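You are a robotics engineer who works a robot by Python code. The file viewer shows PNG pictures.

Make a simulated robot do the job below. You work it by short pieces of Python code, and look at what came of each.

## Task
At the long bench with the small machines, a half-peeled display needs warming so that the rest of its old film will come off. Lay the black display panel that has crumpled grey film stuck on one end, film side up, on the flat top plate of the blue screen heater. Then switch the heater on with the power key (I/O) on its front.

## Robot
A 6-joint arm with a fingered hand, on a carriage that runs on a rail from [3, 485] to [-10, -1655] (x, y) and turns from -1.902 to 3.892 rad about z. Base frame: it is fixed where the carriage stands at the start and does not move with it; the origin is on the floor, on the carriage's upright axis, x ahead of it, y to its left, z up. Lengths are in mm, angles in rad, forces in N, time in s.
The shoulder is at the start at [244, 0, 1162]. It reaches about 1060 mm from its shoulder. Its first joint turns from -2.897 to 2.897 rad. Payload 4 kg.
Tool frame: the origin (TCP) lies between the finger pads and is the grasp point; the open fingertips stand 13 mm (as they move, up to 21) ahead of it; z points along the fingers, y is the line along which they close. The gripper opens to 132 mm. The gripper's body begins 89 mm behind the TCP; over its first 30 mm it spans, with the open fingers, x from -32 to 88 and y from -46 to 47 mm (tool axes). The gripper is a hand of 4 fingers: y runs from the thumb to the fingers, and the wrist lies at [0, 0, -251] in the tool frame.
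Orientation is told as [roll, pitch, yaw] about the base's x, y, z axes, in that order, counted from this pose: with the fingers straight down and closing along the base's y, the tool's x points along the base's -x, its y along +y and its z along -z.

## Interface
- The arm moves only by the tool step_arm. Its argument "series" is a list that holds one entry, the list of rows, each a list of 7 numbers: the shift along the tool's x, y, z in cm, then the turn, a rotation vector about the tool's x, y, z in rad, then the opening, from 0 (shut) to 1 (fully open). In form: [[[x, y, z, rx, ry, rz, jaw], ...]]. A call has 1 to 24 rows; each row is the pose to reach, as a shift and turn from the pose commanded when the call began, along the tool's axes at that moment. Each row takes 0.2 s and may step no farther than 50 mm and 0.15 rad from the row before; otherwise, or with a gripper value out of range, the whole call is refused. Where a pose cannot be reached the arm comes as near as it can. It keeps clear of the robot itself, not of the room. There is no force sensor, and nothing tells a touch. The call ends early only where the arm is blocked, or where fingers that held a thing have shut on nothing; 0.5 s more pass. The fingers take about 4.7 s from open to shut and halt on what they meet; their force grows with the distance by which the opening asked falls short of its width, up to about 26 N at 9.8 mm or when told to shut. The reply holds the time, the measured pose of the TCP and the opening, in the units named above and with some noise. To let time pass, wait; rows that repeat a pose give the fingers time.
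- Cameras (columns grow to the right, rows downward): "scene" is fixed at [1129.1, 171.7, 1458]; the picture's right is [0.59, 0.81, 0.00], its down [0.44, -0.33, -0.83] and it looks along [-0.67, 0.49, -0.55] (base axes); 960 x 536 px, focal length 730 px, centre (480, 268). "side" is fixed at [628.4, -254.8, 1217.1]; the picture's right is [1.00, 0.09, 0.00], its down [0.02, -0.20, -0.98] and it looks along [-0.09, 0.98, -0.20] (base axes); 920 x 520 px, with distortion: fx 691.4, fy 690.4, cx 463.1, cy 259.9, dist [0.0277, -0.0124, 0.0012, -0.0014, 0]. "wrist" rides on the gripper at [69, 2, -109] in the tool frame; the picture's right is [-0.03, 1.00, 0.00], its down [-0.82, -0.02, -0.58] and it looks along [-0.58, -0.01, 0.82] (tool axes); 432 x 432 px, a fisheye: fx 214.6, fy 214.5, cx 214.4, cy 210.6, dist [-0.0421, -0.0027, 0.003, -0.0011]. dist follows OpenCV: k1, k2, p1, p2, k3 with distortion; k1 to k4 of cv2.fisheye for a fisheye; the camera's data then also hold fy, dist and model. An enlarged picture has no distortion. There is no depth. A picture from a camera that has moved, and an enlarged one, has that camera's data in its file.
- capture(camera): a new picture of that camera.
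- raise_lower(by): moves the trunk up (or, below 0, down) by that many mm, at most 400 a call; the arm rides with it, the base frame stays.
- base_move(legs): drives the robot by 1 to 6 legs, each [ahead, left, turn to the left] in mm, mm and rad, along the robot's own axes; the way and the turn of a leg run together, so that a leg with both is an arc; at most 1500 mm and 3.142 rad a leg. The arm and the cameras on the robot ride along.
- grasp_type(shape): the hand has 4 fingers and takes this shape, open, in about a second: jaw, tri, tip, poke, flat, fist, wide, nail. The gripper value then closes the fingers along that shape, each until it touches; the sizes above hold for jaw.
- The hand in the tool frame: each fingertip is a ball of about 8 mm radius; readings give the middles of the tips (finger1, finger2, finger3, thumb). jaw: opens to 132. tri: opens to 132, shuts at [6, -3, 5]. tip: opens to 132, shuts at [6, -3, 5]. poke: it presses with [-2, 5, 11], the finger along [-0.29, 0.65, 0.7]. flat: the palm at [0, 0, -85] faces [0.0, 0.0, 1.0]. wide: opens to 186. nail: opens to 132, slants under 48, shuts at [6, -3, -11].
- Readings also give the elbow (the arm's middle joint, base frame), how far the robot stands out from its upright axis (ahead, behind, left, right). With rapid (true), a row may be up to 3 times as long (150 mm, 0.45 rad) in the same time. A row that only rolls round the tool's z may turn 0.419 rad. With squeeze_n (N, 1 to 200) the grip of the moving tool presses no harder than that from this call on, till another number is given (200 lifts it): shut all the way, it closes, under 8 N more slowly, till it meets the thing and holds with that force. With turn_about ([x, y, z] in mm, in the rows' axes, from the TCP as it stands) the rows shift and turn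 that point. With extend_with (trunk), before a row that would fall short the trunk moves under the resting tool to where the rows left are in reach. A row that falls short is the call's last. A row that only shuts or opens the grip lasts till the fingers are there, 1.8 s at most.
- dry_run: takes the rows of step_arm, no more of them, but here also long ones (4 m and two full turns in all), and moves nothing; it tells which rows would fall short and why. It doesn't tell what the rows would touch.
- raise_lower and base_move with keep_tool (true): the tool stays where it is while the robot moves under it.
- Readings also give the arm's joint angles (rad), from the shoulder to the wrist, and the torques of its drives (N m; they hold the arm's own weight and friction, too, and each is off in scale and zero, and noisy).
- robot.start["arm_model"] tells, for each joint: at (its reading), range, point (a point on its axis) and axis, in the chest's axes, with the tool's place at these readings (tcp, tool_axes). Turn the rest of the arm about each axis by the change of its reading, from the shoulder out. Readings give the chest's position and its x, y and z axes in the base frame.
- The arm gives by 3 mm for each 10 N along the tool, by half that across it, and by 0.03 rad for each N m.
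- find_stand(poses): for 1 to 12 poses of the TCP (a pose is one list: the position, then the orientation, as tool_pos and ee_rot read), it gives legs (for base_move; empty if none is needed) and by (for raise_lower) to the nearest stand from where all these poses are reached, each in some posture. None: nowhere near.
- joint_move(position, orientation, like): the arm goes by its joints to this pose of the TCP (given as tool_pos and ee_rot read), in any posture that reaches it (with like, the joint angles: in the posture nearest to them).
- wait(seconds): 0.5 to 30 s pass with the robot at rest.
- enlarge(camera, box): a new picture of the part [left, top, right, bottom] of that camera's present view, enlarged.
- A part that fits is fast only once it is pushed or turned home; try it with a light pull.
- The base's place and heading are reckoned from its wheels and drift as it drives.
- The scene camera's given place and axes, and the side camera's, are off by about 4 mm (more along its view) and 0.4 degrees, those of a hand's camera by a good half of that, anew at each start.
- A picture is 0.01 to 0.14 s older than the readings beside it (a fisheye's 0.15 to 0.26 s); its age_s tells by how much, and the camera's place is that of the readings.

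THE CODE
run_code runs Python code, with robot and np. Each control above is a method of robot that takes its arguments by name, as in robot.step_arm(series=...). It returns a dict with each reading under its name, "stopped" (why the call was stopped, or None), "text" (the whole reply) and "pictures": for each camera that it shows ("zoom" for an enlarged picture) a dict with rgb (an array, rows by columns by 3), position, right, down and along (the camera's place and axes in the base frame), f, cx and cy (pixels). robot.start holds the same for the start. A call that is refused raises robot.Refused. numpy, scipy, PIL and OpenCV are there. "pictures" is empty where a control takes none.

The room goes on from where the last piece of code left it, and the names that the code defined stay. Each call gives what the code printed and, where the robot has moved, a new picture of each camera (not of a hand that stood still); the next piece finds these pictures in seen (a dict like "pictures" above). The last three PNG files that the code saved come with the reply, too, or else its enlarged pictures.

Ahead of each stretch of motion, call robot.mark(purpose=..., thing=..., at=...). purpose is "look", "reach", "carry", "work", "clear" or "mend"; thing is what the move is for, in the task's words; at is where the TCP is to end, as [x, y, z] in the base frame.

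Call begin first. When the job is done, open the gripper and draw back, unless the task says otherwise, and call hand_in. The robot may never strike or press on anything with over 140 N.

Request:
begin()

```text
The code runs in /workdir/runs/start0.
time: 0.0
tool_pos: [235.5, 709.8, 1124.5]
ee_rot: [0.0, 0.0, 0.001]
grip_width: 131.8
shape: jaw
fingertips: [[17.6, 73.7, 4.1], [-18.0, 73.7, 4.9], [-17.6, -73.9, 4.4], [17.2, -74.0, 5.5]]
joint angles: [-1.583, 0.813, 0.0, 0.991, 0.0, 1.337, 0.012]
joint torques: [2.86, -29.38, 1.62, -11.63, 0.25, -0.02, 0.58]
elbow: [239.4, 335.2, 1424.2]
trunk travel left (down, up): [-478.0, 150.0]
robot x, y, heading: [3.6, 2.4, -0.002]
stands out: [344.0, 300.0, 793.0, 1885.0]
chest position: [243.9, -0.6, 1162.9]
chest axes: [[1.0, 0.0, 0.0], [0.0, 1.0, 0.0], [0.0, 0.0, 1.0]]
at 0 s; pictures: scene, wrist, side
```

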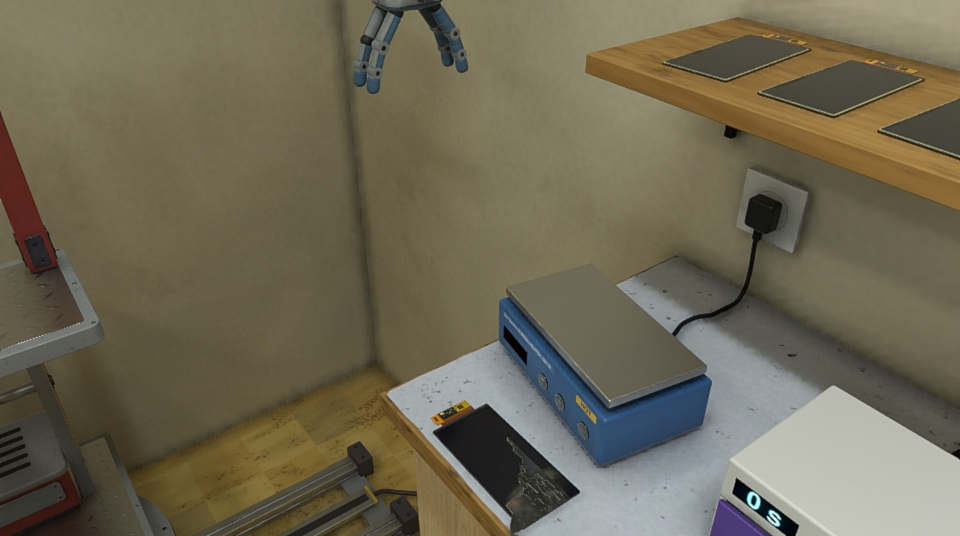

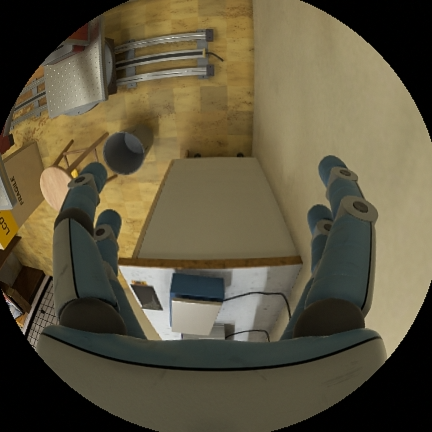

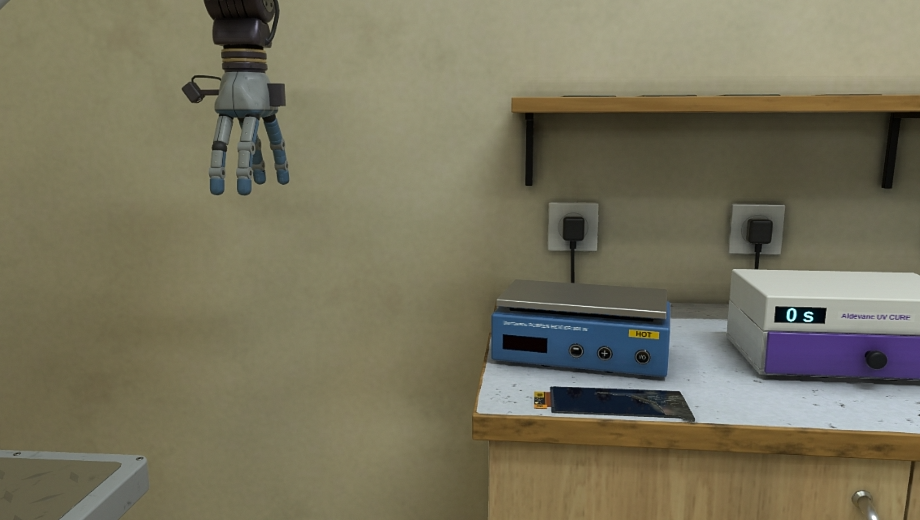

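```python
import json
print({k:(v if k not in('pictures','text') else '') for k,v in robot.start.items()})
for k,p in robot.start['pictures'].items(): print(k,{a:b for a,b in p.items() if a!='rgb'})
z1=robot.enlarge(camera='scene',box=[410,380,610,536])
z2=robot.enlarge(camera='side',box=[515,350,715,450])
z3=robot.enlarge(camera='side',box=[480,265,690,395])
for z in (z1,z2,z3):
    p=z['pictures']['zoom'];print(p['rgb'].shape,{a:b for a,b in p.items() if a!='rgb'})
```

```text
{'stopped': None, 'text': '', 'time': 0.0, 'tool_pos': [235.5, 709.8, 1124.5], 'ee_rot': [0.0, 0.0, 0.001], 'grip_width': 131.8, 'shape': 'jaw', 'fingertips': [[17.6, 73.7, 4.1], [-18.0, 73.7, 4.9], [-17.6, -73.9, 4.4], [17.2, -74.0, 5.5]], 'joint angles': [-1.583, 0.813, 0.0, 0.991, 0.0, 1.337, 0.012], 'joint torques': [2.86, -29.38, 1.62, -11.63, 0.25, -0.02, 0.58], 'elbow': [239.4, 335.2, 1424.2], 'trunk travel left (down, up)': [-478.0, 150.0], 'robot x, y, heading': [3.6, 2.4, -0.002], 'stands out': [344.0, 300.0, 793.0, 1885.0], 'chest position': [243.9, -0.6, 1162.9], 'chest axes': [[1.0, 0.0, 0.0], [0.0, 1.0, 0.0], [0.0, 0.0, 1.0]], 'pictures': '', 'arm_model': {'at': [-1.58284, 0.81332, 0.0, 0.99082, 0.0, 1.33762, 0.01204], 'range': [[-2.86234, 2.86234], [-1.46608, 2.05949], [0.0, 0.0], [0.03491, 2.56563], [-2.86234, 2.86234], [-2.00713, 2.00713], [-3.00197, 3.00197]], 'point': [[0.0, 0.0, -162.5], [0.0, 0.0, 0.0], [-1.1, 92.4, 87.4], [-4.0, 335.5, 262.2], [-5.5, 461.9, 273.4], [-8.5, 710.6, 214.3], [-8.5, 710.6, 144.3]], 'axis': [[0.0, 0.0, -1.0], [-0.9999, -0.012, 0.0], [0.0, 0.0, 0.0], [-0.9999, -0.012, 0.0], [-0.0117, 0.9729, -0.2311], [-0.9999, -0.012, -0.0001], [0.0001, 0.0, -1.0]], 'slides': [False, False, False, False, False, False, False], 'tcp': [-8.5, 710.6, -37.0], 'tool_axes':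 [[-1.0, 0.0, -0.0001], [0.0, 1.0, 0.0], [0.0001, 0.0, -1.0]]}}
scene {'position': array([1129.1,  171.7, 1458. ]), 'right': array([0.5931, 0.8051, 0.    ]), 'down': array([ 0.4443, -0.3273, -0.834 ]), 'along': array([-0.6714,  0.4946, -0.5518]), 'f': 730.3, 'cx': 480.0, 'cy': 268.0, 'age_s': 0.053}
wrist {'position': array([ 167.3,  711.6, 1234.6]), 'right': array([ 2.620e-02,  9.997e-01, -1.000e-04]), 'down': array([ 0.8154, -0.0213,  0.5786]), 'along': array([ 0.5784, -0.0153, -0.8157]), 'f': 214.6, 'cx': 214.4, 'cy': 210.6, 'fy': 214.5, 'dist': array([-0.0421, -0.0027,  0.003 , -0.0011]), 'model': 'fisheye', 'age_s': 0.213}
side {'position': array([ 628.4, -254.8, 1217.1]), 'right': array([0.996 , 0.0896, 0.    ]), 'down': array([ 0.0182, -0.2025, -0.9791]), 'along': array([-0.0877,  0.9752, -0.2033]), 'f': 691.4, 'cx': 463.1, 'cy': 259.9, 'fy': 690.4, 'dist': array([ 0.0277, -0.0124,  0.0012, -0.0014,  0.    ]), 'model': 'radial', 'age_s': 0.04}
(536, 960, 3) {'position': array([1129.1,  171.7, 1458. ]), 'right': array([0.5931, 0.8051, 0.    ]), 'down': array([ 0.4443, -0.3273, -0.834 ]), 'along': array([-0.6714,  0.4946, -0.5518]), 'f': 2509.2, 'cx': 376.9, 'cy': -384.8, 'age_s': 0.053}
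(518, 920, 3) {'position': array([ 628.4, -254.8, 1217.1]), 'right': array([0.996 , 0.0896, 0.    ]), 'down': array([ 0.0182, -0.2025, -0.9791]), 'along': array([-0.0877,  0.9752, -0.2033]), 'f': 3190.7, 'cx': -239.4, 'cy': -386.6, 'age_s': 0.04}
(518, 920, 3) {'position': array([ 628.4, -254.8, 1217.1]), 'right': array([0.996 , 0.0896, 0.    ]), 'down': array([ 0.0182, -0.2025, -0.9791]), 'along': array([-0.0877,  0.9752, -0.2033]), 'f': 2751.2, 'cx': -24.5, 'cy': -20.1, 'age_s': 0.04}
at 0 s; pictures: 002_zoom.png, 003_zoom.png, 004_zoom.png
```

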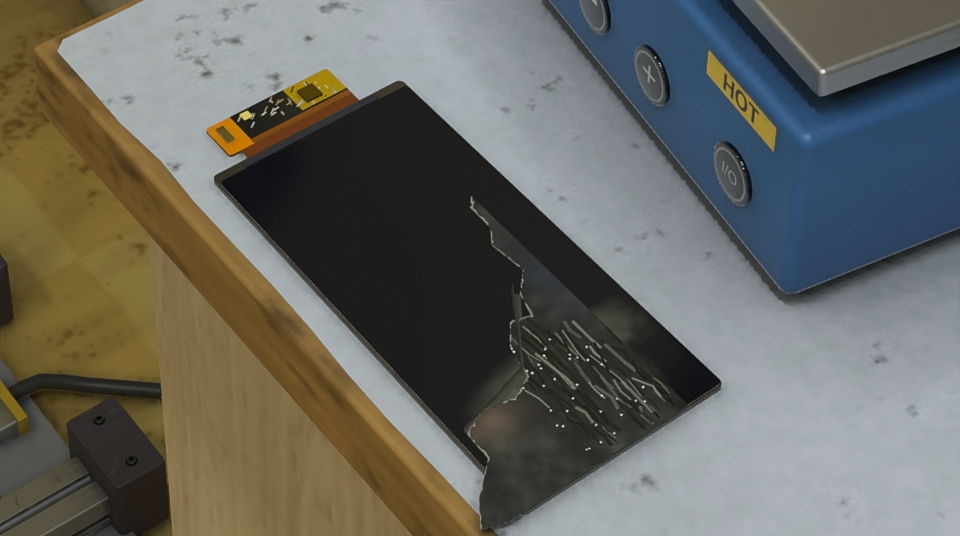

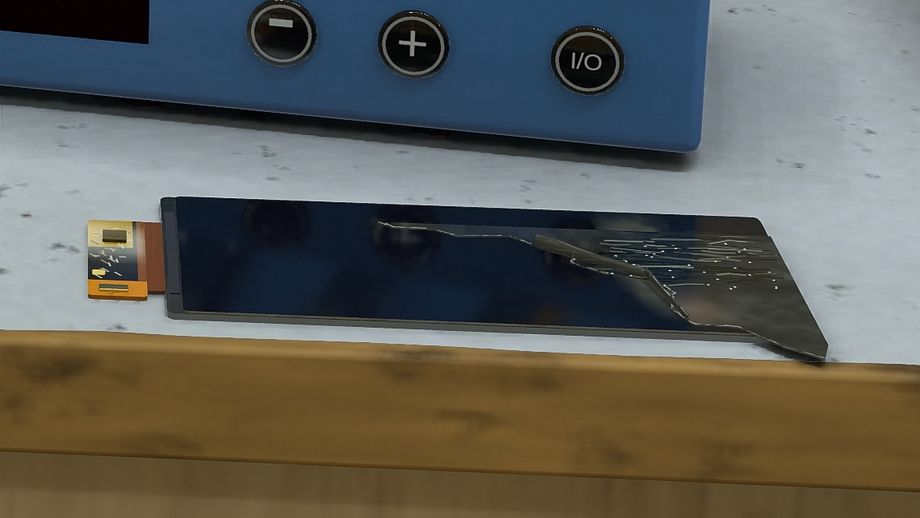

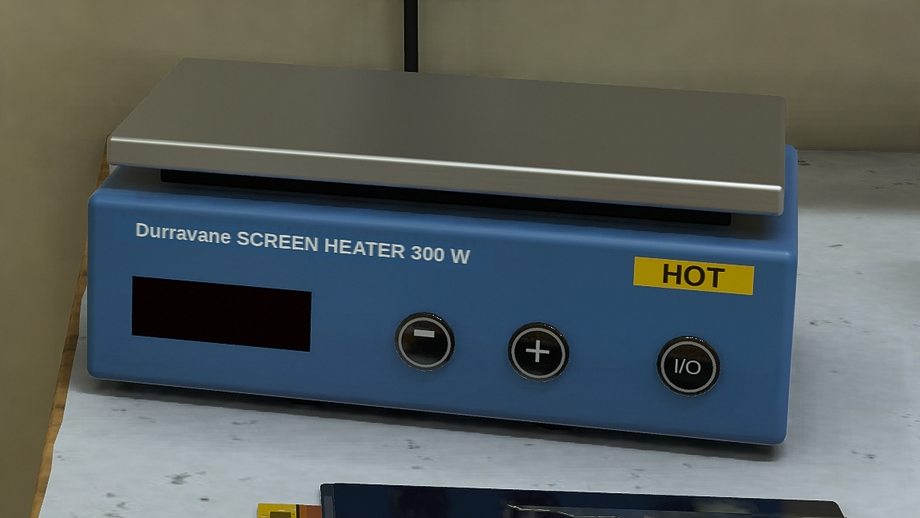

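```python
Z1,Z2,Z3=[z['pictures']['zoom'] for z in (z1,z2,z3)]
Z4=robot.enlarge(camera='scene',box=[480,250,730,475])['pictures']['zoom']
Z5=robot.enlarge(camera='scene',box=[330,0,490,100])['pictures']['zoom']
Z6=robot.enlarge(camera='side',box=[170,110,330,200])['pictures']['zoom']
for p in (Z4,Z5,Z6): print(p['rgb'].shape,p['f'],p['cx'],p['cy'])
```

```text
(536, 960, 3) 1739.7 182.2 42.9
(536, 960, 3) 3914.4 855.2 1436.5
(518, 920, 3) 3972.7 1678.0 860.9
at 0 s; pictures: 005_zoom.png, 006_zoom.png, 007_zoom.png
```

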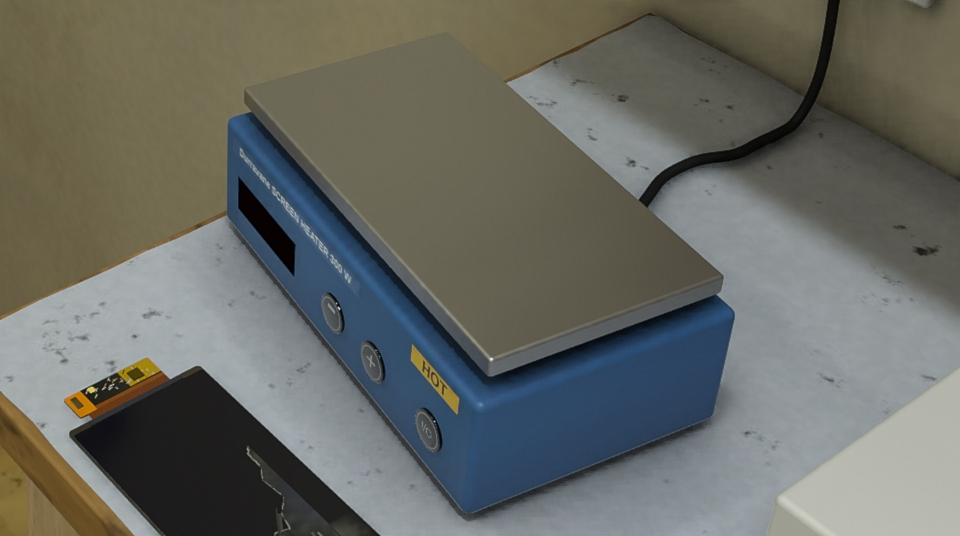

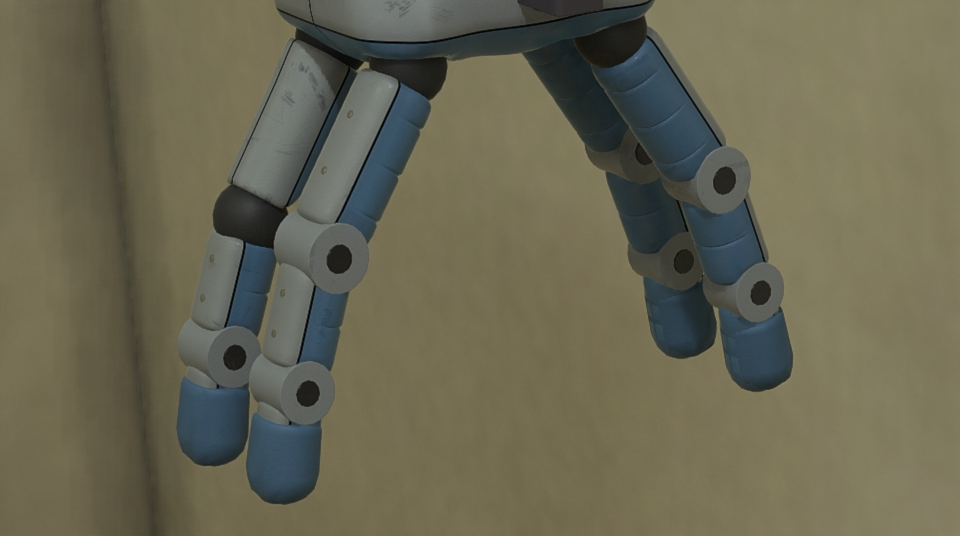

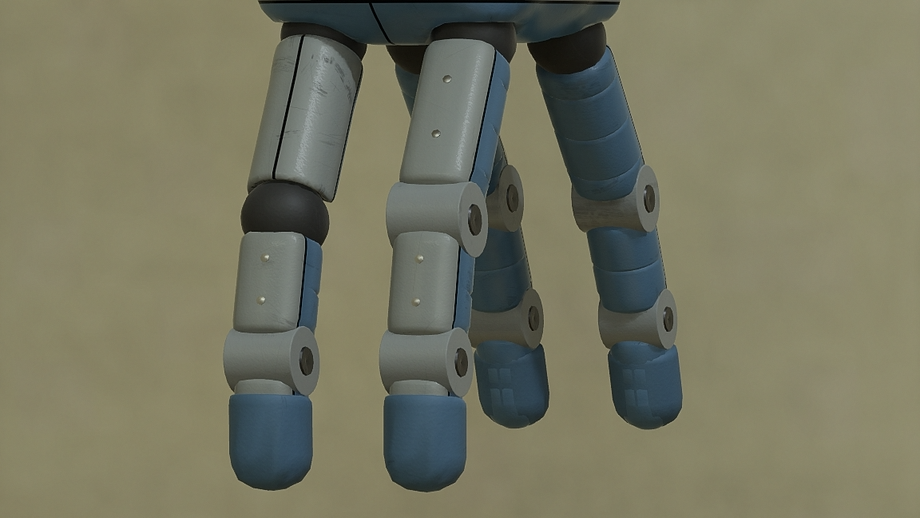

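```python
import cv2
from scipy.spatial.transform import Rotation as Rot
np.set_printoptions(precision=2,suppress=True)
def ray(p,uv):
    u,v=uv
    K=np.array([[p['f'],0,p['cx']],[0,p.get('fy',p['f']),p['cy']],[0,0,1.]])
    if p.get('model')=='fisheye':
        x,y=cv2.fisheye.undistortPoints(np.array([[[u,v]]],float),K,np.array(p['dist'],float))[0,0]
    elif p.get('model')=='radial':
        x,y=cv2.undistortPoints(np.array([[[u,v]]],float),K,np.array(p['dist'],float))[0,0]
    else: x,y=(u-p['cx'])/p['f'],(v-p['cy'])/p['f']
    d=x*np.array(p['right'])+y*np.array(p['down'])+np.array(p['along'])
    return np.array(p['position'],float),d/np.linalg.norm(d)
def tri(*obs):
    A=np.zeros((3,3));b=np.zeros(3);rs=[ray(p,uv) for p,uv in obs]
    for o,d in rs:
        M=np.eye(3)-np.outer(d,d);A+=M;b+=M@o
    X=np.linalg.solve(A,b)
    return X,[round(float(np.linalg.norm(np.cross(X-o,d))),1) for o,d in rs]
def onz(p,uv,z):
    o,d=ray(p,uv);return o+d*(z-o[2])/d[2]
def proj(p,X):
    X=np.array(X,float)-p['position'];c=np.array([X@p['right'],X@p['down'],X@p['along']])
    K=np.array([[p['f'],0,p['cx']],[0,p.get('fy',p['f']),p['cy']],[0,0,1.]])
    if p.get('model')=='fisheye':
        return cv2.fisheye.projectPoints(c.reshape(1,1,3),np.zeros(3),np.zeros(3),K,np.array(p['dist'],float))[0][0,0]
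    if p.get('model')=='radial':
        return cv2.projectPoints(c.reshape(1,1,3),np.zeros(3),np.zeros(3),K,np.array(p['dist'],float))[0][0,0]
    return np.array([c[0]/c[2]*p['f']+p['cx'],c[1]/c[2]*p['f']+p['cy']])
R0=np.diag([-1.,1,-1])
def Rof(e): return Rot.from_euler('xyz',e).as_matrix()@R0
pairs={
'panel FL':((Z1,(215,178)),(Z2,(166,312))),
'panel BL':((Z1,(402,80)),(Z2,(161,197))),
'panel BR':((Z1,(722,383)),(Z2,(760,217))),
'film tip':((Z1,(472,198)),(Z2,(379,222))),
'film FR':((Z1,(483,529)),(Z2,(825,360))),
'chip':((Z1,(310,92)),(Z2,(114,234))),
'flexFL':((Z1,(207,130)),(Z2,(88,296))),
'IO':((Z1,(729,175)),(Z2,(587,61))),
'plus':((Z1,(649,76)),(Z2,(412,43))),
'minus':((Z4,(331,313)),(Z3,(424,341))),
'plate FL':((Z4,(245,89)),(Z3,(108,137))),
'plate FR':((Z4,(491,359)),(Z3,(782,187))),
'plate BR':((Z4,(723,275)),(Z3,(786,97))),
'plate BL':((Z4,(447,32)),(Z3,(182,58))),
'thumb':((Z5,(212,434)),(Z6,(271,457))),
'f3':((Z5,(283,471)),(Z6,(425,458))),
'f2':((Z5,(758,361)),(Z6,(647,400))),
'f1':((Z5,(683,329)),(Z6,(514,399))),
}
for k,v in pairs.items(): print(k,*tri(*v))
s=robot.start
for t in s['fingertips']:
    X=np.array(s['tool_pos'])+Rof(s['ee_rot'])@t;print(X,proj(Z5,X),proj(Z6,X))
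```

```text
panel FL [663.25 453.48 899.71] [4.1, 4.1]
panel BL [664.12 523.53 900.43] [3.8, 3.8]
panel BR [813.74 521.8  902.24] [2.7, 2.7]
film tip [717.94 509.44 901.74] [3.5, 3.5]
film FR [811.06 440.12 901.21] [2.7, 2.7]
chip [651.62 496.78 900.95] [3.8, 3.8]
flexFL [644.84 462.58 899.22] [3.8, 3.8]
IO [775.3  557.33 929.37] [3.1, 3.1]
plus [731.07 565.86 929.55] [3.6, 3.6]
minus [696.79 572.47 929.27] [3.4, 3.4]
plate FL [596.54 600.33 984.56] [4.2, 4.2]
plate FR [800.43 562.07 985.72] [2.4, 2.4]
plate BR [822.69 672.48 986.63] [2.1, 2.1]
plate BL [618.26 711.83 984.97] [3.9, 3.9]
thumb [ 226.23  626.61 1117.55] [5.2, 5.2]
f3 [ 262.46  627.38 1117.72] [5.0, 5.0]
f2 [ 262.92  774.95 1117.73] [5.2, 5.2]
f1 [ 226.66  774.77 1117.5 ] [5.4, 5.4]
[ 217.83  783.48 1120.4 ] [684.75 285.85] [503.14 403.29]
[ 253.43  783.52 1119.6 ] [757.86 320.66] [632.16 407.34]
[ 253.17  635.92 1120.1 ] [286.96 425.68] [410.55 463.19]
[ 218.37  635.78 1119.  ] [221.17 393.97] [265.85 466.57]
at 0 s; pictures: none, as the robot has not moved
```

```python
W1=robot.enlarge(camera='wrist',box=[110,255,182,327])['pictures']['zoom']
W2=robot.enlarge(camera='wrist',box=[160,268,232,340])['pictures']['zoom']
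W3=robot.enlarge(camera='wrist',box=[50,50,390,390])['pictures']['zoom']
for p in (W1,W2,W3): print(p['rgb'].shape,{a:b for a,b in p.items() if a!='rgb'})
```

```text
(432, 432, 3) {'position': array([ 167.3,  711.6, 1234.6]), 'right': array([ 0.03,  1.  , -0.  ]), 'down': array([ 0.82, -0.02,  0.58]), 'along': array([ 0.58, -0.02, -0.82]), 'f': 906.1, 'cx': 566.0, 'cy': -192.8, 'age_s': 0.213}
(432, 432, 3) {'position': array([ 167.3,  711.6, 1234.6]), 'right': array([ 0.03,  1.  , -0.  ]), 'down': array([ 0.82, -0.02,  0.58]), 'along': array([ 0.58, -0.02, -0.82]), 'f': 958.7, 'cx': 316.2, 'cy': -264.5, 'age_s': 0.213}
(432, 432, 3) {'position': array([ 167.3,  711.6, 1234.6]), 'right': array([ 0.03,  1.  , -0.  ]), 'down': array([ 0.82, -0.02,  0.58]), 'along': array([ 0.58, -0.02, -0.82]), 'f': 100.7, 'cx': 215.8, 'cy': 215.8, 'age_s': 0.213}
at 0 s; pictures: 008_zoom.png, 009_zoom.png, 010_zoom.png
```

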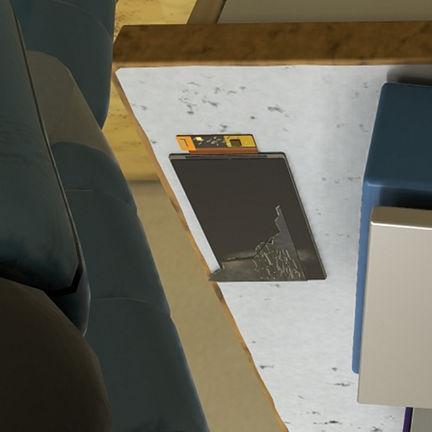

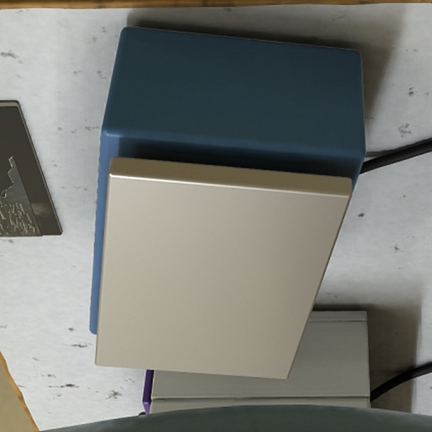

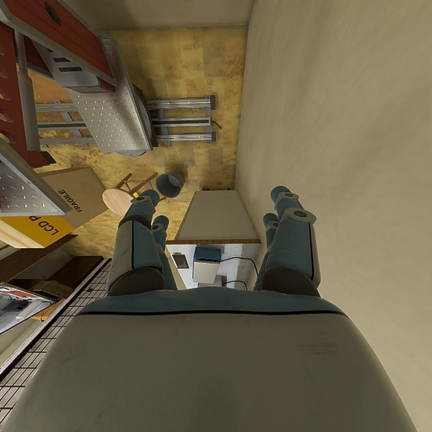

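```python
from scipy.optimize import least_squares
for p in (Z1,Z4,Z5): p['cam']='scene'
for p in (Z2,Z3,Z6): p['cam']='side'
for p in (W1,W2,W3): p['cam']='wrist'
obs={k:list(v) for k,v in pairs.items()}
obs['panel FL'].append((W1,(168.5,154.5)))
obs['panel BL'].append((W1,(285,153.5)))
obs['panel BR'].append((W1,(327.5,279)))
obs['film tip'].append((W1,(278,206)))
obs['film FR'].append((W1,(209,280)))
obs['chip'].append((W1,(236,142.5)))
obs['flexFL'].append((W1,(176,136)))
obs['plate FL'].append((W2,(110,176)))
obs['plate FR'].append((W2,(95,365)))
obs['plate BR'].append((W2,(287,379)))
obs['plate BL'].append((W2,(352,196)))
known={n:np.array(s['tool_pos'])+Rof(s['ee_rot'])@t for n,t in zip(['f1','f2','f3','thumb'],s['fingertips'])}
cams=['scene','side','wrist']
def corr(p,c):
    q=dict(p);M=np.array([p['right'],p['down'],p['along']]).T
    u,_,vt=np.linalg.svd(M);M=u@vt
    q['position']=np.array(p['position'])+M@c[:3]
    M2=M@Rot.from_rotvec(c[3:]).as_matrix()
    q['right'],q['down'],q['along']=M2.T
    return q
def BA(obs,known,planes,verbose=True):
    names=list(obs)
    X0=np.array([known[n] if n in known else tri(*obs[n])[0] for n in names])
    sig={'scene':[3,3,6]+[.005]*3,'side':[3,3,6]+[.005]*3,'wrist':[1.7,1.7,3]+[.003]*3}
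    def res(x):
        C=x[:18].reshape(3,6);X=x[18:].reshape(-1,3);r=[]
        for i,c in enumerate(cams): r+=list(C[i]/sig[c])
        for n,P in zip(names,X):
            for p,uv in obs[n]:
                q=corr(p,C[cams.index(p['cam'])])
                d=np.linalg.norm(P-q['position'])
                sp=max(1.0,0.5*p['f']/d)
                r+=list((proj(q,P)-uv)/sp)
            if n in known: r+=list((P-known[n])/0.8)
        for pl in planes:
            z=np.array([X[names.index(n)][2] for n in pl]);r+=list((z-z.mean())/0.3)
        return np.array(r)
    sol=least_squares(res,np.r_[np.zeros(18),X0.ravel()],x_scale='jac')
    C=dict(zip(cams,sol.x[:18].reshape(3,6)));X=dict(zip(names,sol.x[18:].reshape(-1,3)))
    cov=np.linalg.inv(sol.jac.T@sol.jac);sd=np.sqrt(np.diag(cov))[18:].reshape(-1,3)
    if verbose:
        print('cost',sol.cost,len(sol.fun)-len(sol.x))
        for c in cams: print(c,C[c][:3],np.degrees(C[c][3:]))
        for n,e in zip(names,sd): print(n,X[n],e,[np.round(proj(corr(p,C[p['cam']]),X[n])-uv,1).tolist() for p,uv in obs[n]])
    return C,X
planes=[['panel FL','panel BL','panel BR'],['plate FL','plate FR','plate BR','plate BL']]
C,X=BA(obs,known,planes)
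Z7=robot.enlarge(camera='side',box=[525,380,625,430])['pictures']['zoom'];Z7['cam']='side'
Z8=robot.enlarge(camera='side',box=[610,380,710,430])['pictures']['zoom'];Z8['cam']='side'
Z9=robot.enlarge(camera='scene',box=[470,450,600,536])['pictures']['zoom'];Z9['cam']='scene'
for p in (Z7,Z8,Z9): print(p['rgb'].shape,p['f'],p['cx'],p['cy'])
```

```text
cost 17.753272033247445 59
scene [-0.73 -2.31  2.49] [ 0.47 -0.01  0.35]
side [0.23 1.25 4.98] [-0.01 -0.25  0.05]
wrist [ 0.13 -1.57  3.18] [-0.05  0.03  0.01]
panel FL [657.13 455.66 901.52] [1.52 1.42 1.15] [[-1.3, -1.1], [1.0, 0.6], [0.7, 0.4]]
panel BL [657.77 526.77 901.53] [1.51 1.33 1.14] [[0.2, -0.5], [0.0, 0.2], [-0.2, 0.2]]
panel BR [807.09 525.6  901.7 ] [1.94 1.52 1.19] [[2.1, 0.2], [-1.6, 1.6], [-1.1, 0.1]]
film tip [711.72 511.89 903.02] [1.65 1.41 1.18] [[-0.9, -0.3], [0.9, -0.3], [0.4, -0.3]]
film FR [804.62 442.42 902.07] [1.94 1.6  1.29] [[0.4, 0.5], [-0.1, -0.9], [-0.4, -0.5]]
chip [645.26 499.89 902.06] [1.48 1.35 1.14] [[0.2, -0.1], [-0.5, 0.7], [0.0, 0.4]]
flexFL [638.81 465.   901.01] [1.47 1.39 1.15] [[-0.7, 0.2], [0.3, -0.6], [0.4, -0.1]]
IO [768.92 560.64 929.6 ] [1.82 1.53 1.24] [[-0.1, -0.5], [0.4, 0.5]]
plus [724.72 569.32 929.99] [1.69 1.47 1.2 ] [[-0.1, -1.0], [0.7, 0.9]]
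minus [690.46 576.05 929.88] [1.6  1.42 1.16] [[0.0, 0.0], [-0.0, -0.0]]
plate FL [590.6  604.65 985.71] [1.29 1.14 0.92] [[0.1, -0.5], [1.3, -0.2], [-0.3, -1.0]]
plate FR [794.23 565.44 985.59] [1.87 1.41 1.  ] [[-0.5, 1.1], [-0.8, -0.8], [0.5, 0.6]]
plate BR [816.41 677.46 985.65] [1.96 1.45 1.01] [[0.2, 1.3], [-1.3, -0.5], [0.1, 0.5]]
plate BL [611.83 717.26 985.57] [1.37 1.19 0.94] [[-0.1, -0.6], [0.7, -0.3], [-0.2, -0.3]]
thumb [ 217.61  634.96 1119.83] [0.58 0.6  0.5 ] [[1.5, 1.1], [0.0, -0.1]]
f3 [ 253.81  635.62 1119.93] [0.57 0.6  0.49] [[1.2, 0.3], [-1.8, -0.6]]
f2 [ 253.95  784.12 1119.79] [0.58 0.63 0.51] [[-0.9, -0.0], [-0.2, 0.3]]
f1 [ 217.7   783.87 1119.94] [0.58 0.63 0.51] [[-1.2, -0.6], [1.0, -0.1]]
(518, 920, 3) 6371.1 -569.5 -1076.7
(518, 920, 3) 6386.6 -1354.4 -1078.5
(536, 960, 3) 4551.6 137.2 -1134.3
at 0 s; pictures: 011_zoom.png, 012_zoom.png, 013_zoom.png
```

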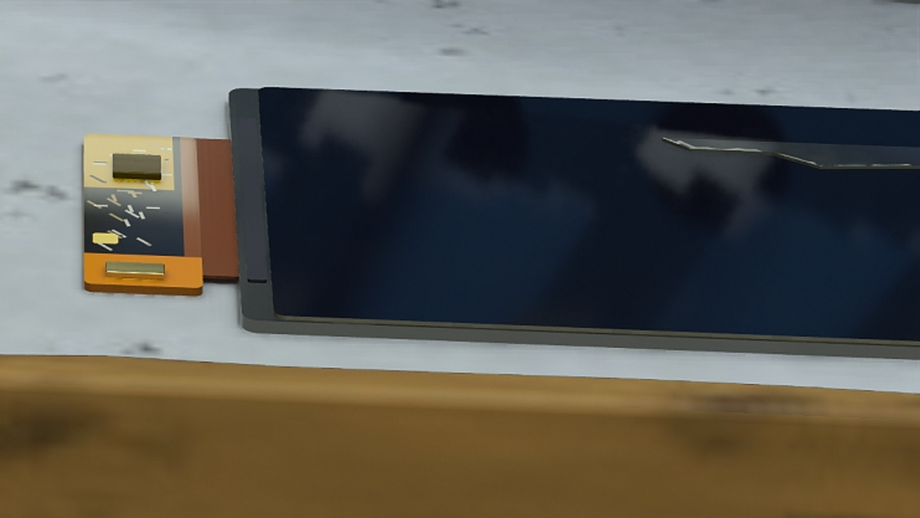

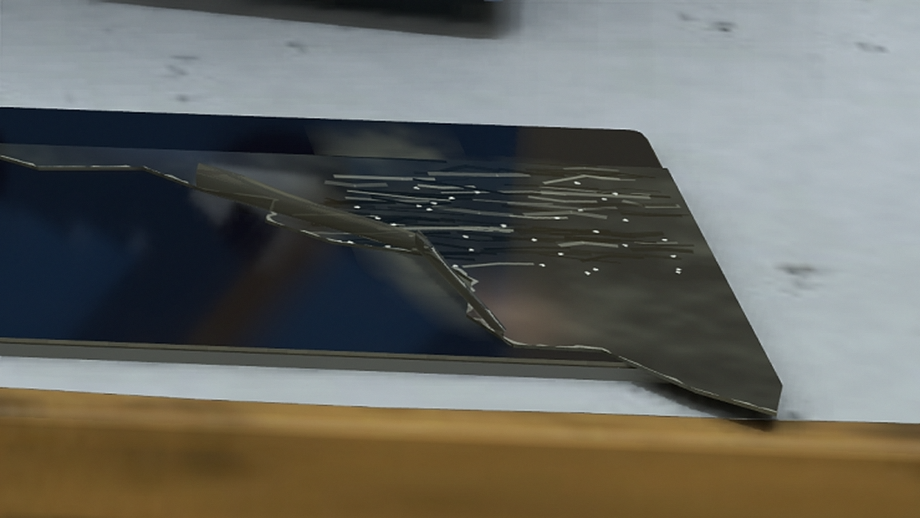

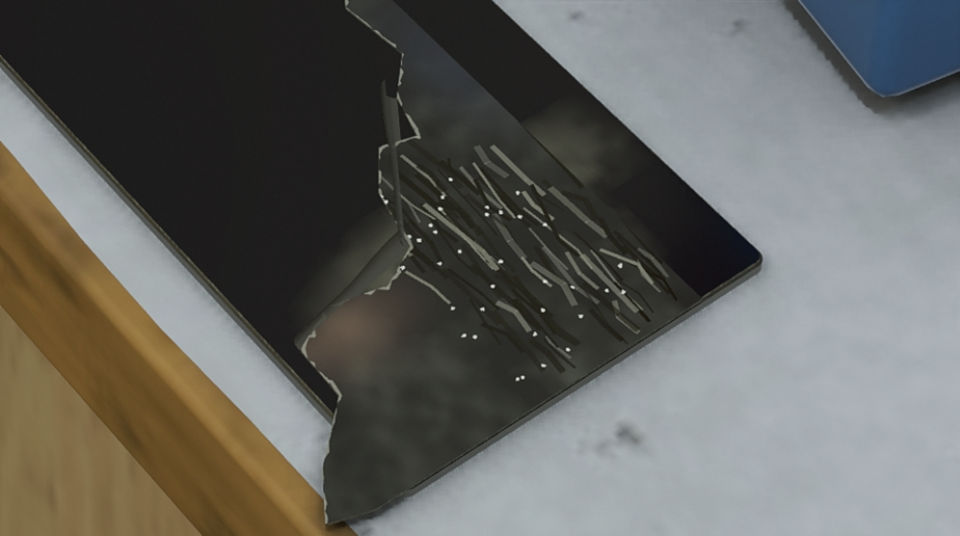

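```python
def cc(p,cam=None): return corr(p,C[cam or p['cam']])
for z in (899.5,):
    print('wrist silhouette',[onz(cc(W1),uv,z-1) for uv in [(112,68),(160,178),(215,290),(281,430)]])
    print('side laminate edge',[onz(cc(Z2),uv,z) for uv in [(20,330),(460,349),(900,365)]])
    print('side top edge',[onz(cc(Z7),uv,z-1) for uv in [(20,386),(900,421)]],[onz(cc(Z8),uv,z-1) for uv in [(20,415),(900,449)]])
    print('scene corner',onz(cc(Z1),(36,50),z-1),onz(cc(Z1),(57,52),z))
def ony(p,uv,y):
    o,d=ray(p,uv);return o+d*(y-o[1])/d[1]
for y in (430,433,435,437,440):
    print(y,'bottom edge side',ony(cc(Z2),(0,451),y),ony(cc(Z2),(919,490),y),'scene',ony(cc(Z1),(38,105),y),ony(cc(Z1),(414,535),y))
print('panel front top/bottom',[ony(cc(Z7),uv,455.2) for uv in [(600,328),(600,333),(600,345)]])
Z10=robot.enlarge(camera='scene',box=[370,370,490,470])['pictures']['zoom'];Z10['cam']='scene'
Z11=robot.enlarge(camera='side',box=[455,385,575,465])['pictures']['zoom'];Z11['cam']='side'
W4=robot.enlarge(camera='wrist',box=[112,255,162,305])['pictures']['zoom'];W4['cam']='wrist'
for p in (Z10,Z11,W4): print(p['rgb'].shape,p['f'],p['cx'],p['cy'])
```

```text
wrist silhouette [array([578.37, 444.18, 898.5 ]), array([686.  , 440.59, 898.5 ]), array([826.4 , 440.35, 898.5 ]), array([1069.66,  437.52,  898.5 ])]
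side laminate edge [array([622.88, 447.37, 899.5 ]), array([723.81, 446.09, 899.5 ]), array([822.33, 446.46, 899.5 ])]
side top edge [array([631.24, 441.59, 898.5 ]), array([731.5 , 441.23, 898.5 ])] [array([720.53, 442.32, 898.5 ]), array([818.47, 442.23, 898.5 ])]
scene corner [573.19 442.11 898.5 ] [579.07 446.58 899.5 ]
430 bottom edge side [618.88 430.   877.42] [823.93 430.   877.18] scene [595.34 430.   898.37] [791.11 430.   895.29]
433 bottom edge side [618.83 433.   875.93] [824.79 433.   875.69] scene [589.15 433.   891.83] [787.2  433.   888.71]
435 bottom edge side [618.81 435.   874.94] [825.37 435.   874.7 ] scene [585.02 435.   887.47] [784.59 435.   884.33]
437 bottom edge side [618.78 437.   873.95] [825.94 437.   873.7 ] scene [580.89 437.   883.11] [781.98 437.   879.94]
440 bottom edge side [618.74 440.   872.46] [826.81 440.   872.22] scene [574.69 440.   876.57] [778.07 440.   873.36]
panel front top/bottom [array([698.65, 455.2 , 902.32]), array([698.67, 455.2 , 901.7 ]), array([698.72, 455.2 , 900.2 ])]
(536, 960, 3) 3914.4 748.0 -546.7
(518, 920, 3) 4492.4 123.0 -812.5
(432, 432, 3) 1356.4 776.4 -288.1
at 0 s; pictures: 014_zoom.png, 015_zoom.png, 016_zoom.png
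```

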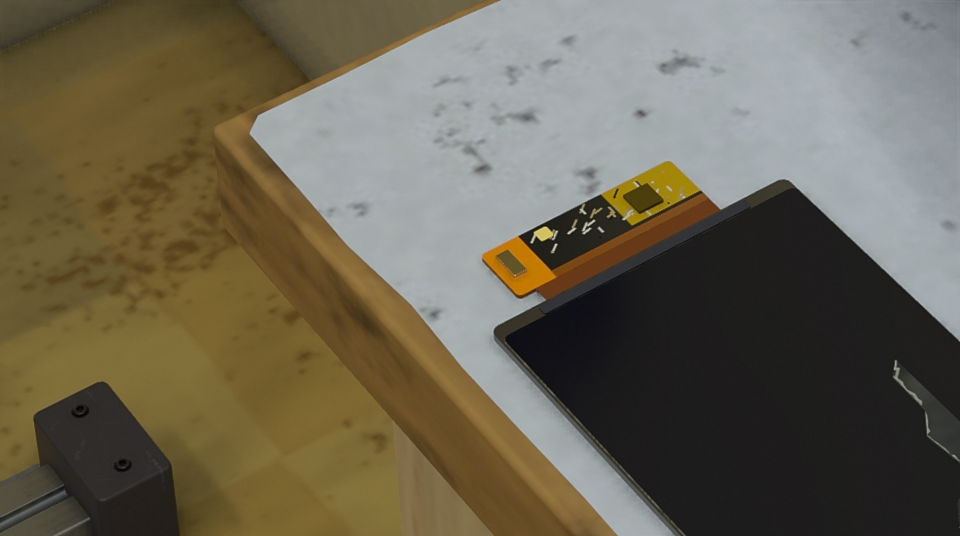

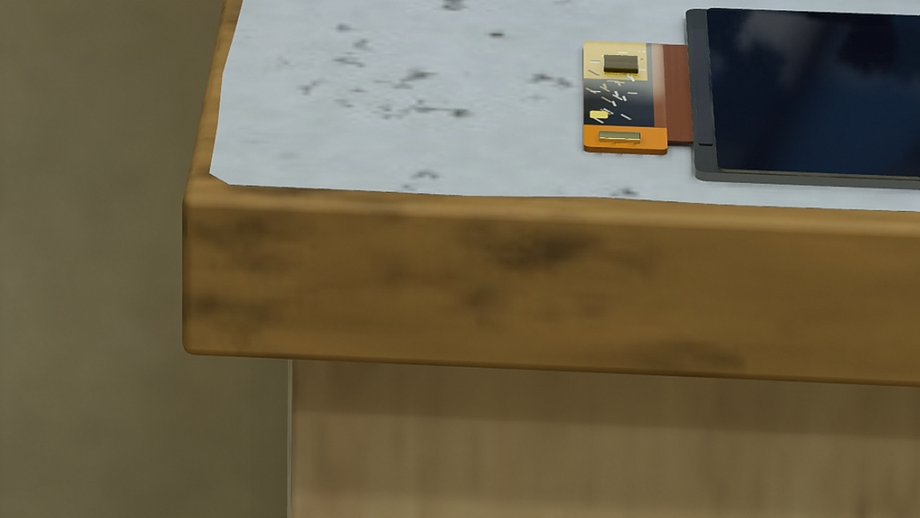

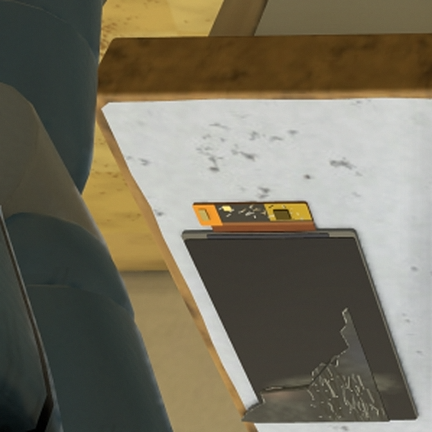

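```python
def avg(n=12):
    rs=[robot.capture(camera='wrist') for _ in range(n)]
    out={}
    for k in ('tool_pos','ee_rot','grip_width','fingertips','joint torques','joint angles','chest position'):
        if k in rs[0]:
            a=np.array([r[k] for r in rs],float);out[k]=a.mean(0);out[k+'_sd']=a.std(0)
    out['time']=rs[-1].get('time')
    return out
a0=avg();print(a0)
am=robot.start['arm_model'];chest=np.array(robot.start['chest position'])
def fk(q,pts=False):
    Rm=np.eye(3);t=np.zeros(3);P=[]
    for i in range(7):
        ax=np.array(am['axis'][i]);pt=np.array(am['point'][i]);P.append(Rm@pt+t+chest)
        if np.linalg.norm(ax)<.5: continue
        Ri=Rot.from_rotvec(ax/np.linalg.norm(ax)*(q[i]-am['at'][i])).as_matrix()
        t=t+Rm@(pt-Ri@pt);Rm=Rm@Ri
    o=(Rm@np.array(am['tcp'])+t+chest,Rm@np.array(am['tool_axes']).T)
    return o+(P,) if pts else o
def ik(p,R,q0):
    idx=[0,1,3,4,5,6]
    def f(x):
        q=np.zeros(7);q[idx]=x;pp,RR=fk(q)
        return np.r_[(pp-p)/200,Rot.from_matrix(RR@R.T).as_rotvec()]
    so=least_squares(f,np.array(q0)[idx]);q=np.zeros(7);q[idx]=so.x;return q,so.cost
q=np.array(am['at'])
plan=[([520,560,1050],[.35,0,0]),([732,475.6,866],[.663,0,0]),([732,432,866],[.663,0,0]),([732,423,901],[1.571,0,0]),([732,423,1010],[1.571,0,0]),([690,567,987],[1.571,0,-.19]),([695,590,1000],[1.2,0,-.19]),([767,550,930],[.85,0,-.19])]
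for p,e in plan:
    q,c=ik(np.array(p,float),Rof(e),q);P=fk(q,True)[2];print(p,e,q,round(c,6),'elbow',P[3],'wrist',P[5])
print(robot.find_stand(poses=[list(p)+list(e) for p,e in plan])['text'])
print('film ridge',[onz(cc(Z9),uv,903) for uv in [(388,85),(403,235),(300,340)]])
print('panel',[onz(cc(Z1),uv,902.3) for uv in [(225,189),(480,463),(410,85),(718,378)]])
print('panel side',[onz(cc(Z2),uv,902.3) for uv in [(185,310),(690,329),(180,197),(755,217)]])
```

```text
{'time': None}
[520, 560, 1050] [0.35, 0, 0] [-1.04  0.52  0.    1.8   0.34  0.55 -0.79] 0.0 elbow [ 367.17  211.17 1511.15] wrist [ 520.02  473.83 1286.06]
[732, 475.6, 866] [0.663, 0, 0] [-0.58  0.96  0.    1.69  1.42  0.55 -2.27] 0.0 elbow [ 552.27  202.5  1375.  ] wrist [ 732.01  320.92 1064.06]
[732, 432, 866] [0.663, 0, 0] [-0.52  0.93  0.    1.77  1.45  0.57 -2.37] 0.0 elbow [ 559.23  178.93 1385.75] wrist [ 732.01  277.33 1064.06]
[732, 423, 901] [1.571, 0, 0] [-0.34  1.24  0.    1.73  1.91  1.51 -2.98] 0.0 elbow [ 633.84  137.03 1264.51] wrist [732.01 171.7  900.95]
[732, 423, 1010] [1.571, 0, 0] [-0.34  0.99  0.    1.87  1.9   1.48 -2.88] 0.0 elbow [ 599.36  124.86 1360.98] wrist [ 732.01  171.7  1009.95]
[690, 567, 987] [1.571, 0, -0.19] [-0.68  1.04  0.    1.87  2.43  1.39 -2.99] 0.0 elbow [ 544.33  241.17 1343.49] wrist [642.55 320.22 986.95]
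[695, 590, 1000] [1.2, 0, -0.19] [-0.73  0.85  0.    1.84  2.3   0.87 -2.79] 0.0 elbow [ 501.97  228.1  1412.74] wrist [ 650.78  359.99 1091.06]
[767, 550, 930] [0.85, 0, -0.19] [-0.64  0.93  0.    1.61  1.74  0.54 -2.31] 0.0 elbow [ 535.23  217.64 1383.87] wrist [ 731.36  364.59 1095.85]
legs: []
by: 0.0
film ridge [array([746.63, 500.38, 903.  ]), array([771.14, 483.35, 903.  ]), array([777.15, 458.53, 903.  ])]
panel [array([663.96, 455.25, 902.3 ]), array([787.86, 454.63, 902.3 ]), array([661.86, 526.76, 902.3 ]), array([805.1, 525.1, 902.3])]
panel side [array([661.31, 455.76, 902.3 ]), array([777.18, 455.61, 902.3 ]), array([662.54, 525.45, 902.3 ]), array([806.12, 525.1 , 902.3 ])]
at 0 s; pictures: scene, wrist, side
```

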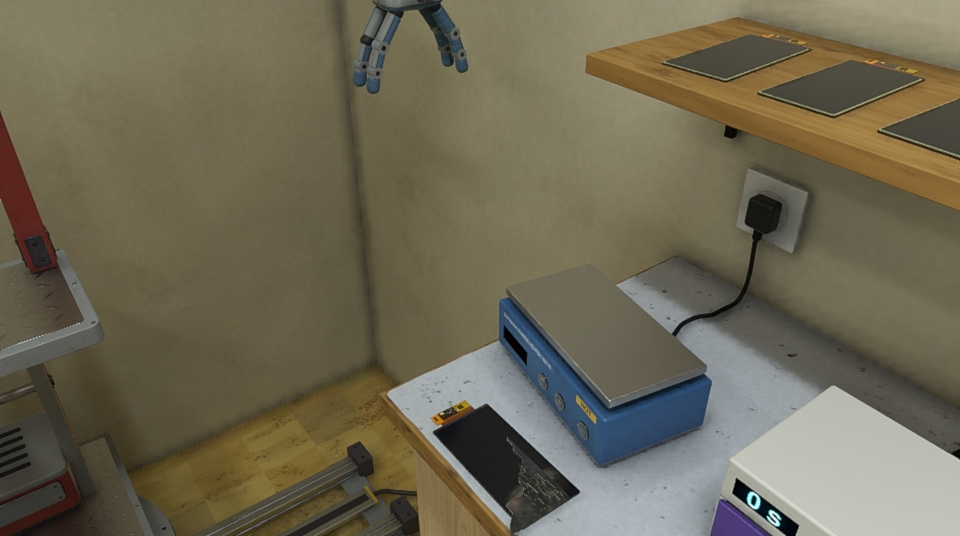

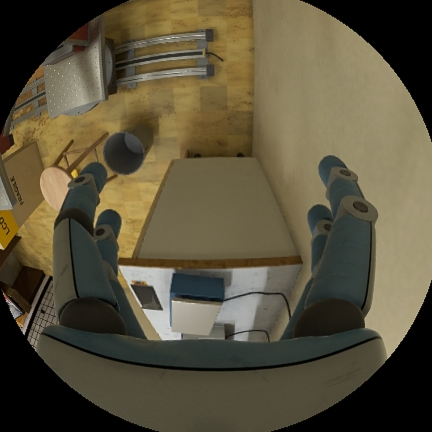

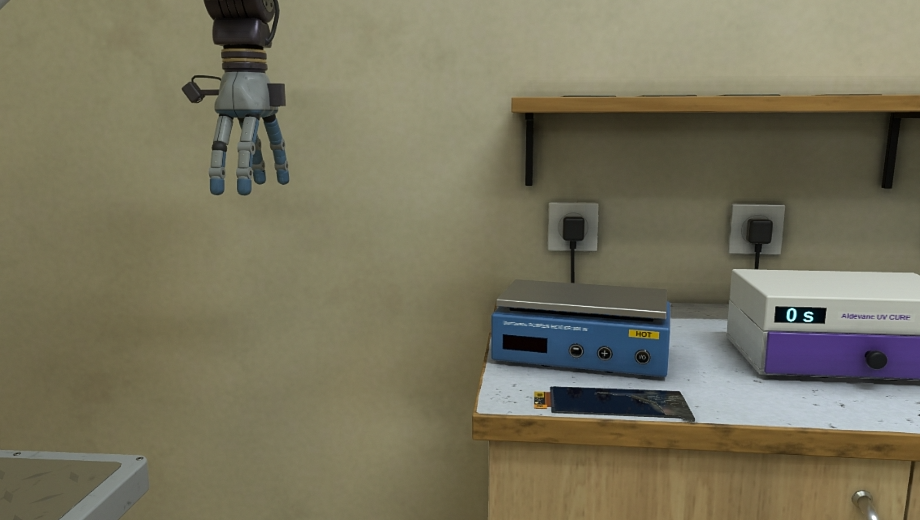

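```python
def flip(q):
    q=q.copy();q[4]-=np.pi;q[5]*=-1;q[6]+=np.pi;return q
r_h=0.663
Ppre=np.array([732,468,935.])
qa,_=ik(Ppre,Rof([r_h,0,0]),[-0.58,0.96,0,1.69,1.42,0.55,-2.27]);qb=flip(qa);print(qa,qb)
q=qb
for p,e in plan[1:]:
    q,c=ik(np.array(p,float),Rof(e),q);print(p,e,q,round(c,6))
q0=np.array(am['at'])
tips=np.array([[18,74,5],[-18,74,5],[-18,-74,5],[18,-74,5],[88,0,-109]])
for u in np.linspace(0,1,15):
    p,R=fk(q0+(qb-q0)*u)
    print(round(u,2),p.round(0),Rot.from_matrix(R@R0.T).as_euler('xyz'),[(p+R@t).round(0).tolist() for t in tips[[1,2,4]]])
sp=robot.start['pictures']
print('shelf corner',tri((cc(sp['scene'],'scene'),(587,54)),(cc(sp['side'],'side'),(512,98))))
print('stool',[onz(sp['wrist'],(56,188),z) for z in (450,600,700)])
```

```text
[-0.57  0.82  0.    1.73  1.27  0.57 -2.1 ] [-0.57  0.82  0.    1.73 -1.88 -0.57  1.04]
[732, 475.6, 866] [0.663, 0, 0] [-0.58  0.96  0.    1.69 -1.73 -0.55  0.88] 0.0
[732, 432, 866] [0.663, 0, 0] [-0.52  0.93  0.    1.77 -1.69 -0.57  0.77] 0.0
[732, 423, 901] [1.571, 0, 0] [-0.34  1.24  0.    1.73 -1.24 -1.51  0.16] 0.0
[732, 423, 1010] [1.571, 0, 0] [-0.34  0.99  0.    1.87 -1.24 -1.48  0.26] 0.0
[690, 567, 987] [1.571, 0, -0.19] [-0.68  1.04  0.    1.87 -0.72 -1.39  0.15] 0.0
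[695, 590, 1000] [1.2, 0, -0.19] [-0.73  0.85  0.    1.84 -0.84 -0.87  0.35] 0.0
[767, 550, 930] [0.85, 0, -0.19] [-0.64  0.93  0.    1.61 -1.4  -0.54  0.83] 0.0
0.0 [ 235.  710. 1126.] [ 0. -0.  0.] [[253.0, 784.0, 1121.0], [253.0, 636.0, 1121.0], [147.0, 710.0, 1235.0]]
0.07 [ 319.  725. 1109.] [ 0.09 -0.12 -0.11] [[345.0, 797.0, 1113.0], [330.0, 650.0, 1099.0], [218.0, 726.0, 1206.0]]
0.14 [ 400.  733. 1097.] [ 0.19 -0.22 -0.2 ] [[430.0, 802.0, 1110.0], [407.0, 659.0, 1082.0], [289.0, 735.0, 1181.0]]
0.21 [ 477.  734. 1089.] [ 0.3  -0.31 -0.28] [[508.0, 800.0, 1111.0], [482.0, 661.0, 1069.0], [357.0, 736.0, 1161.0]]
0.29 [ 547.  730. 1083.] [ 0.4  -0.38 -0.34] [[577.0, 793.0, 1113.0], [552.0, 658.0, 1059.0], [420.0, 730.0, 1144.0]]
0.36 [ 608.  721. 1079.] [ 0.5  -0.42 -0.39] [[637.0, 782.0, 1114.0], [615.0, 651.0, 1050.0], [477.0, 718.0, 1129.0]]
0.43 [ 660.  709. 1073.] [ 0.59 -0.46 -0.4 ] [[686.0, 768.0, 1113.0], [670.0, 641.0, 1040.0], [527.0, 700.0, 1115.0]]
0.5 [ 703.  693. 1064.] [ 0.65 -0.47 -0.4 ] [[725.0, 751.0, 1109.0], [716.0, 627.0, 1029.0], [569.0, 678.0, 1102.0]]
0.57 [ 736.  674. 1053.] [ 0.7  -0.47 -0.37] [[754.0, 731.0, 1100.0], [753.0, 610.0, 1015.0], [602.0, 651.0, 1088.0]]
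0.64 [ 759.  651. 1037.] [ 0.72 -0.44 -0.32] [[775.0, 708.0, 1086.0], [779.0, 589.0, 998.0], [627.0, 619.0, 1074.0]]
0.71 [ 772.  624. 1019.] [ 0.73 -0.4  -0.26] [[786.0, 681.0, 1068.0], [795.0, 564.0, 977.0], [644.0, 583.0, 1059.0]]
0.79 [776. 592. 997.] [ 0.72 -0.33 -0.19] [[789.0, 649.0, 1046.0], [799.0, 534.0, 954.0], [654.0, 543.0, 1046.0]]
0.86 [770. 555. 975.] [ 0.71 -0.24 -0.12] [[784.0, 614.0, 1022.0], [793.0, 499.0, 929.0], [656.0, 498.0, 1034.0]]
0.93 [755. 514. 954.] [ 0.69 -0.13 -0.06] [[771.0, 574.0, 999.0], [776.0, 459.0, 906.0], [653.0, 451.0, 1026.0]]
1.0 [732. 468. 935.] [ 0.66 -0.    0.  ] [[750.0, 529.0, 977.0], [750.0, 413.0, 886.0], [644.0, 401.0, 1021.0]]
shelf corner (array([ 604.5 ,  691.75, 1239.1 ]), [0.6, 0.6])
stool [array([ 556.01, -132.69,  450.  ]), array([481.7 ,  28.72, 600.  ]), array([432.16, 136.33, 700.  ])]
at 0 s; pictures: none, as the robot has not moved
```

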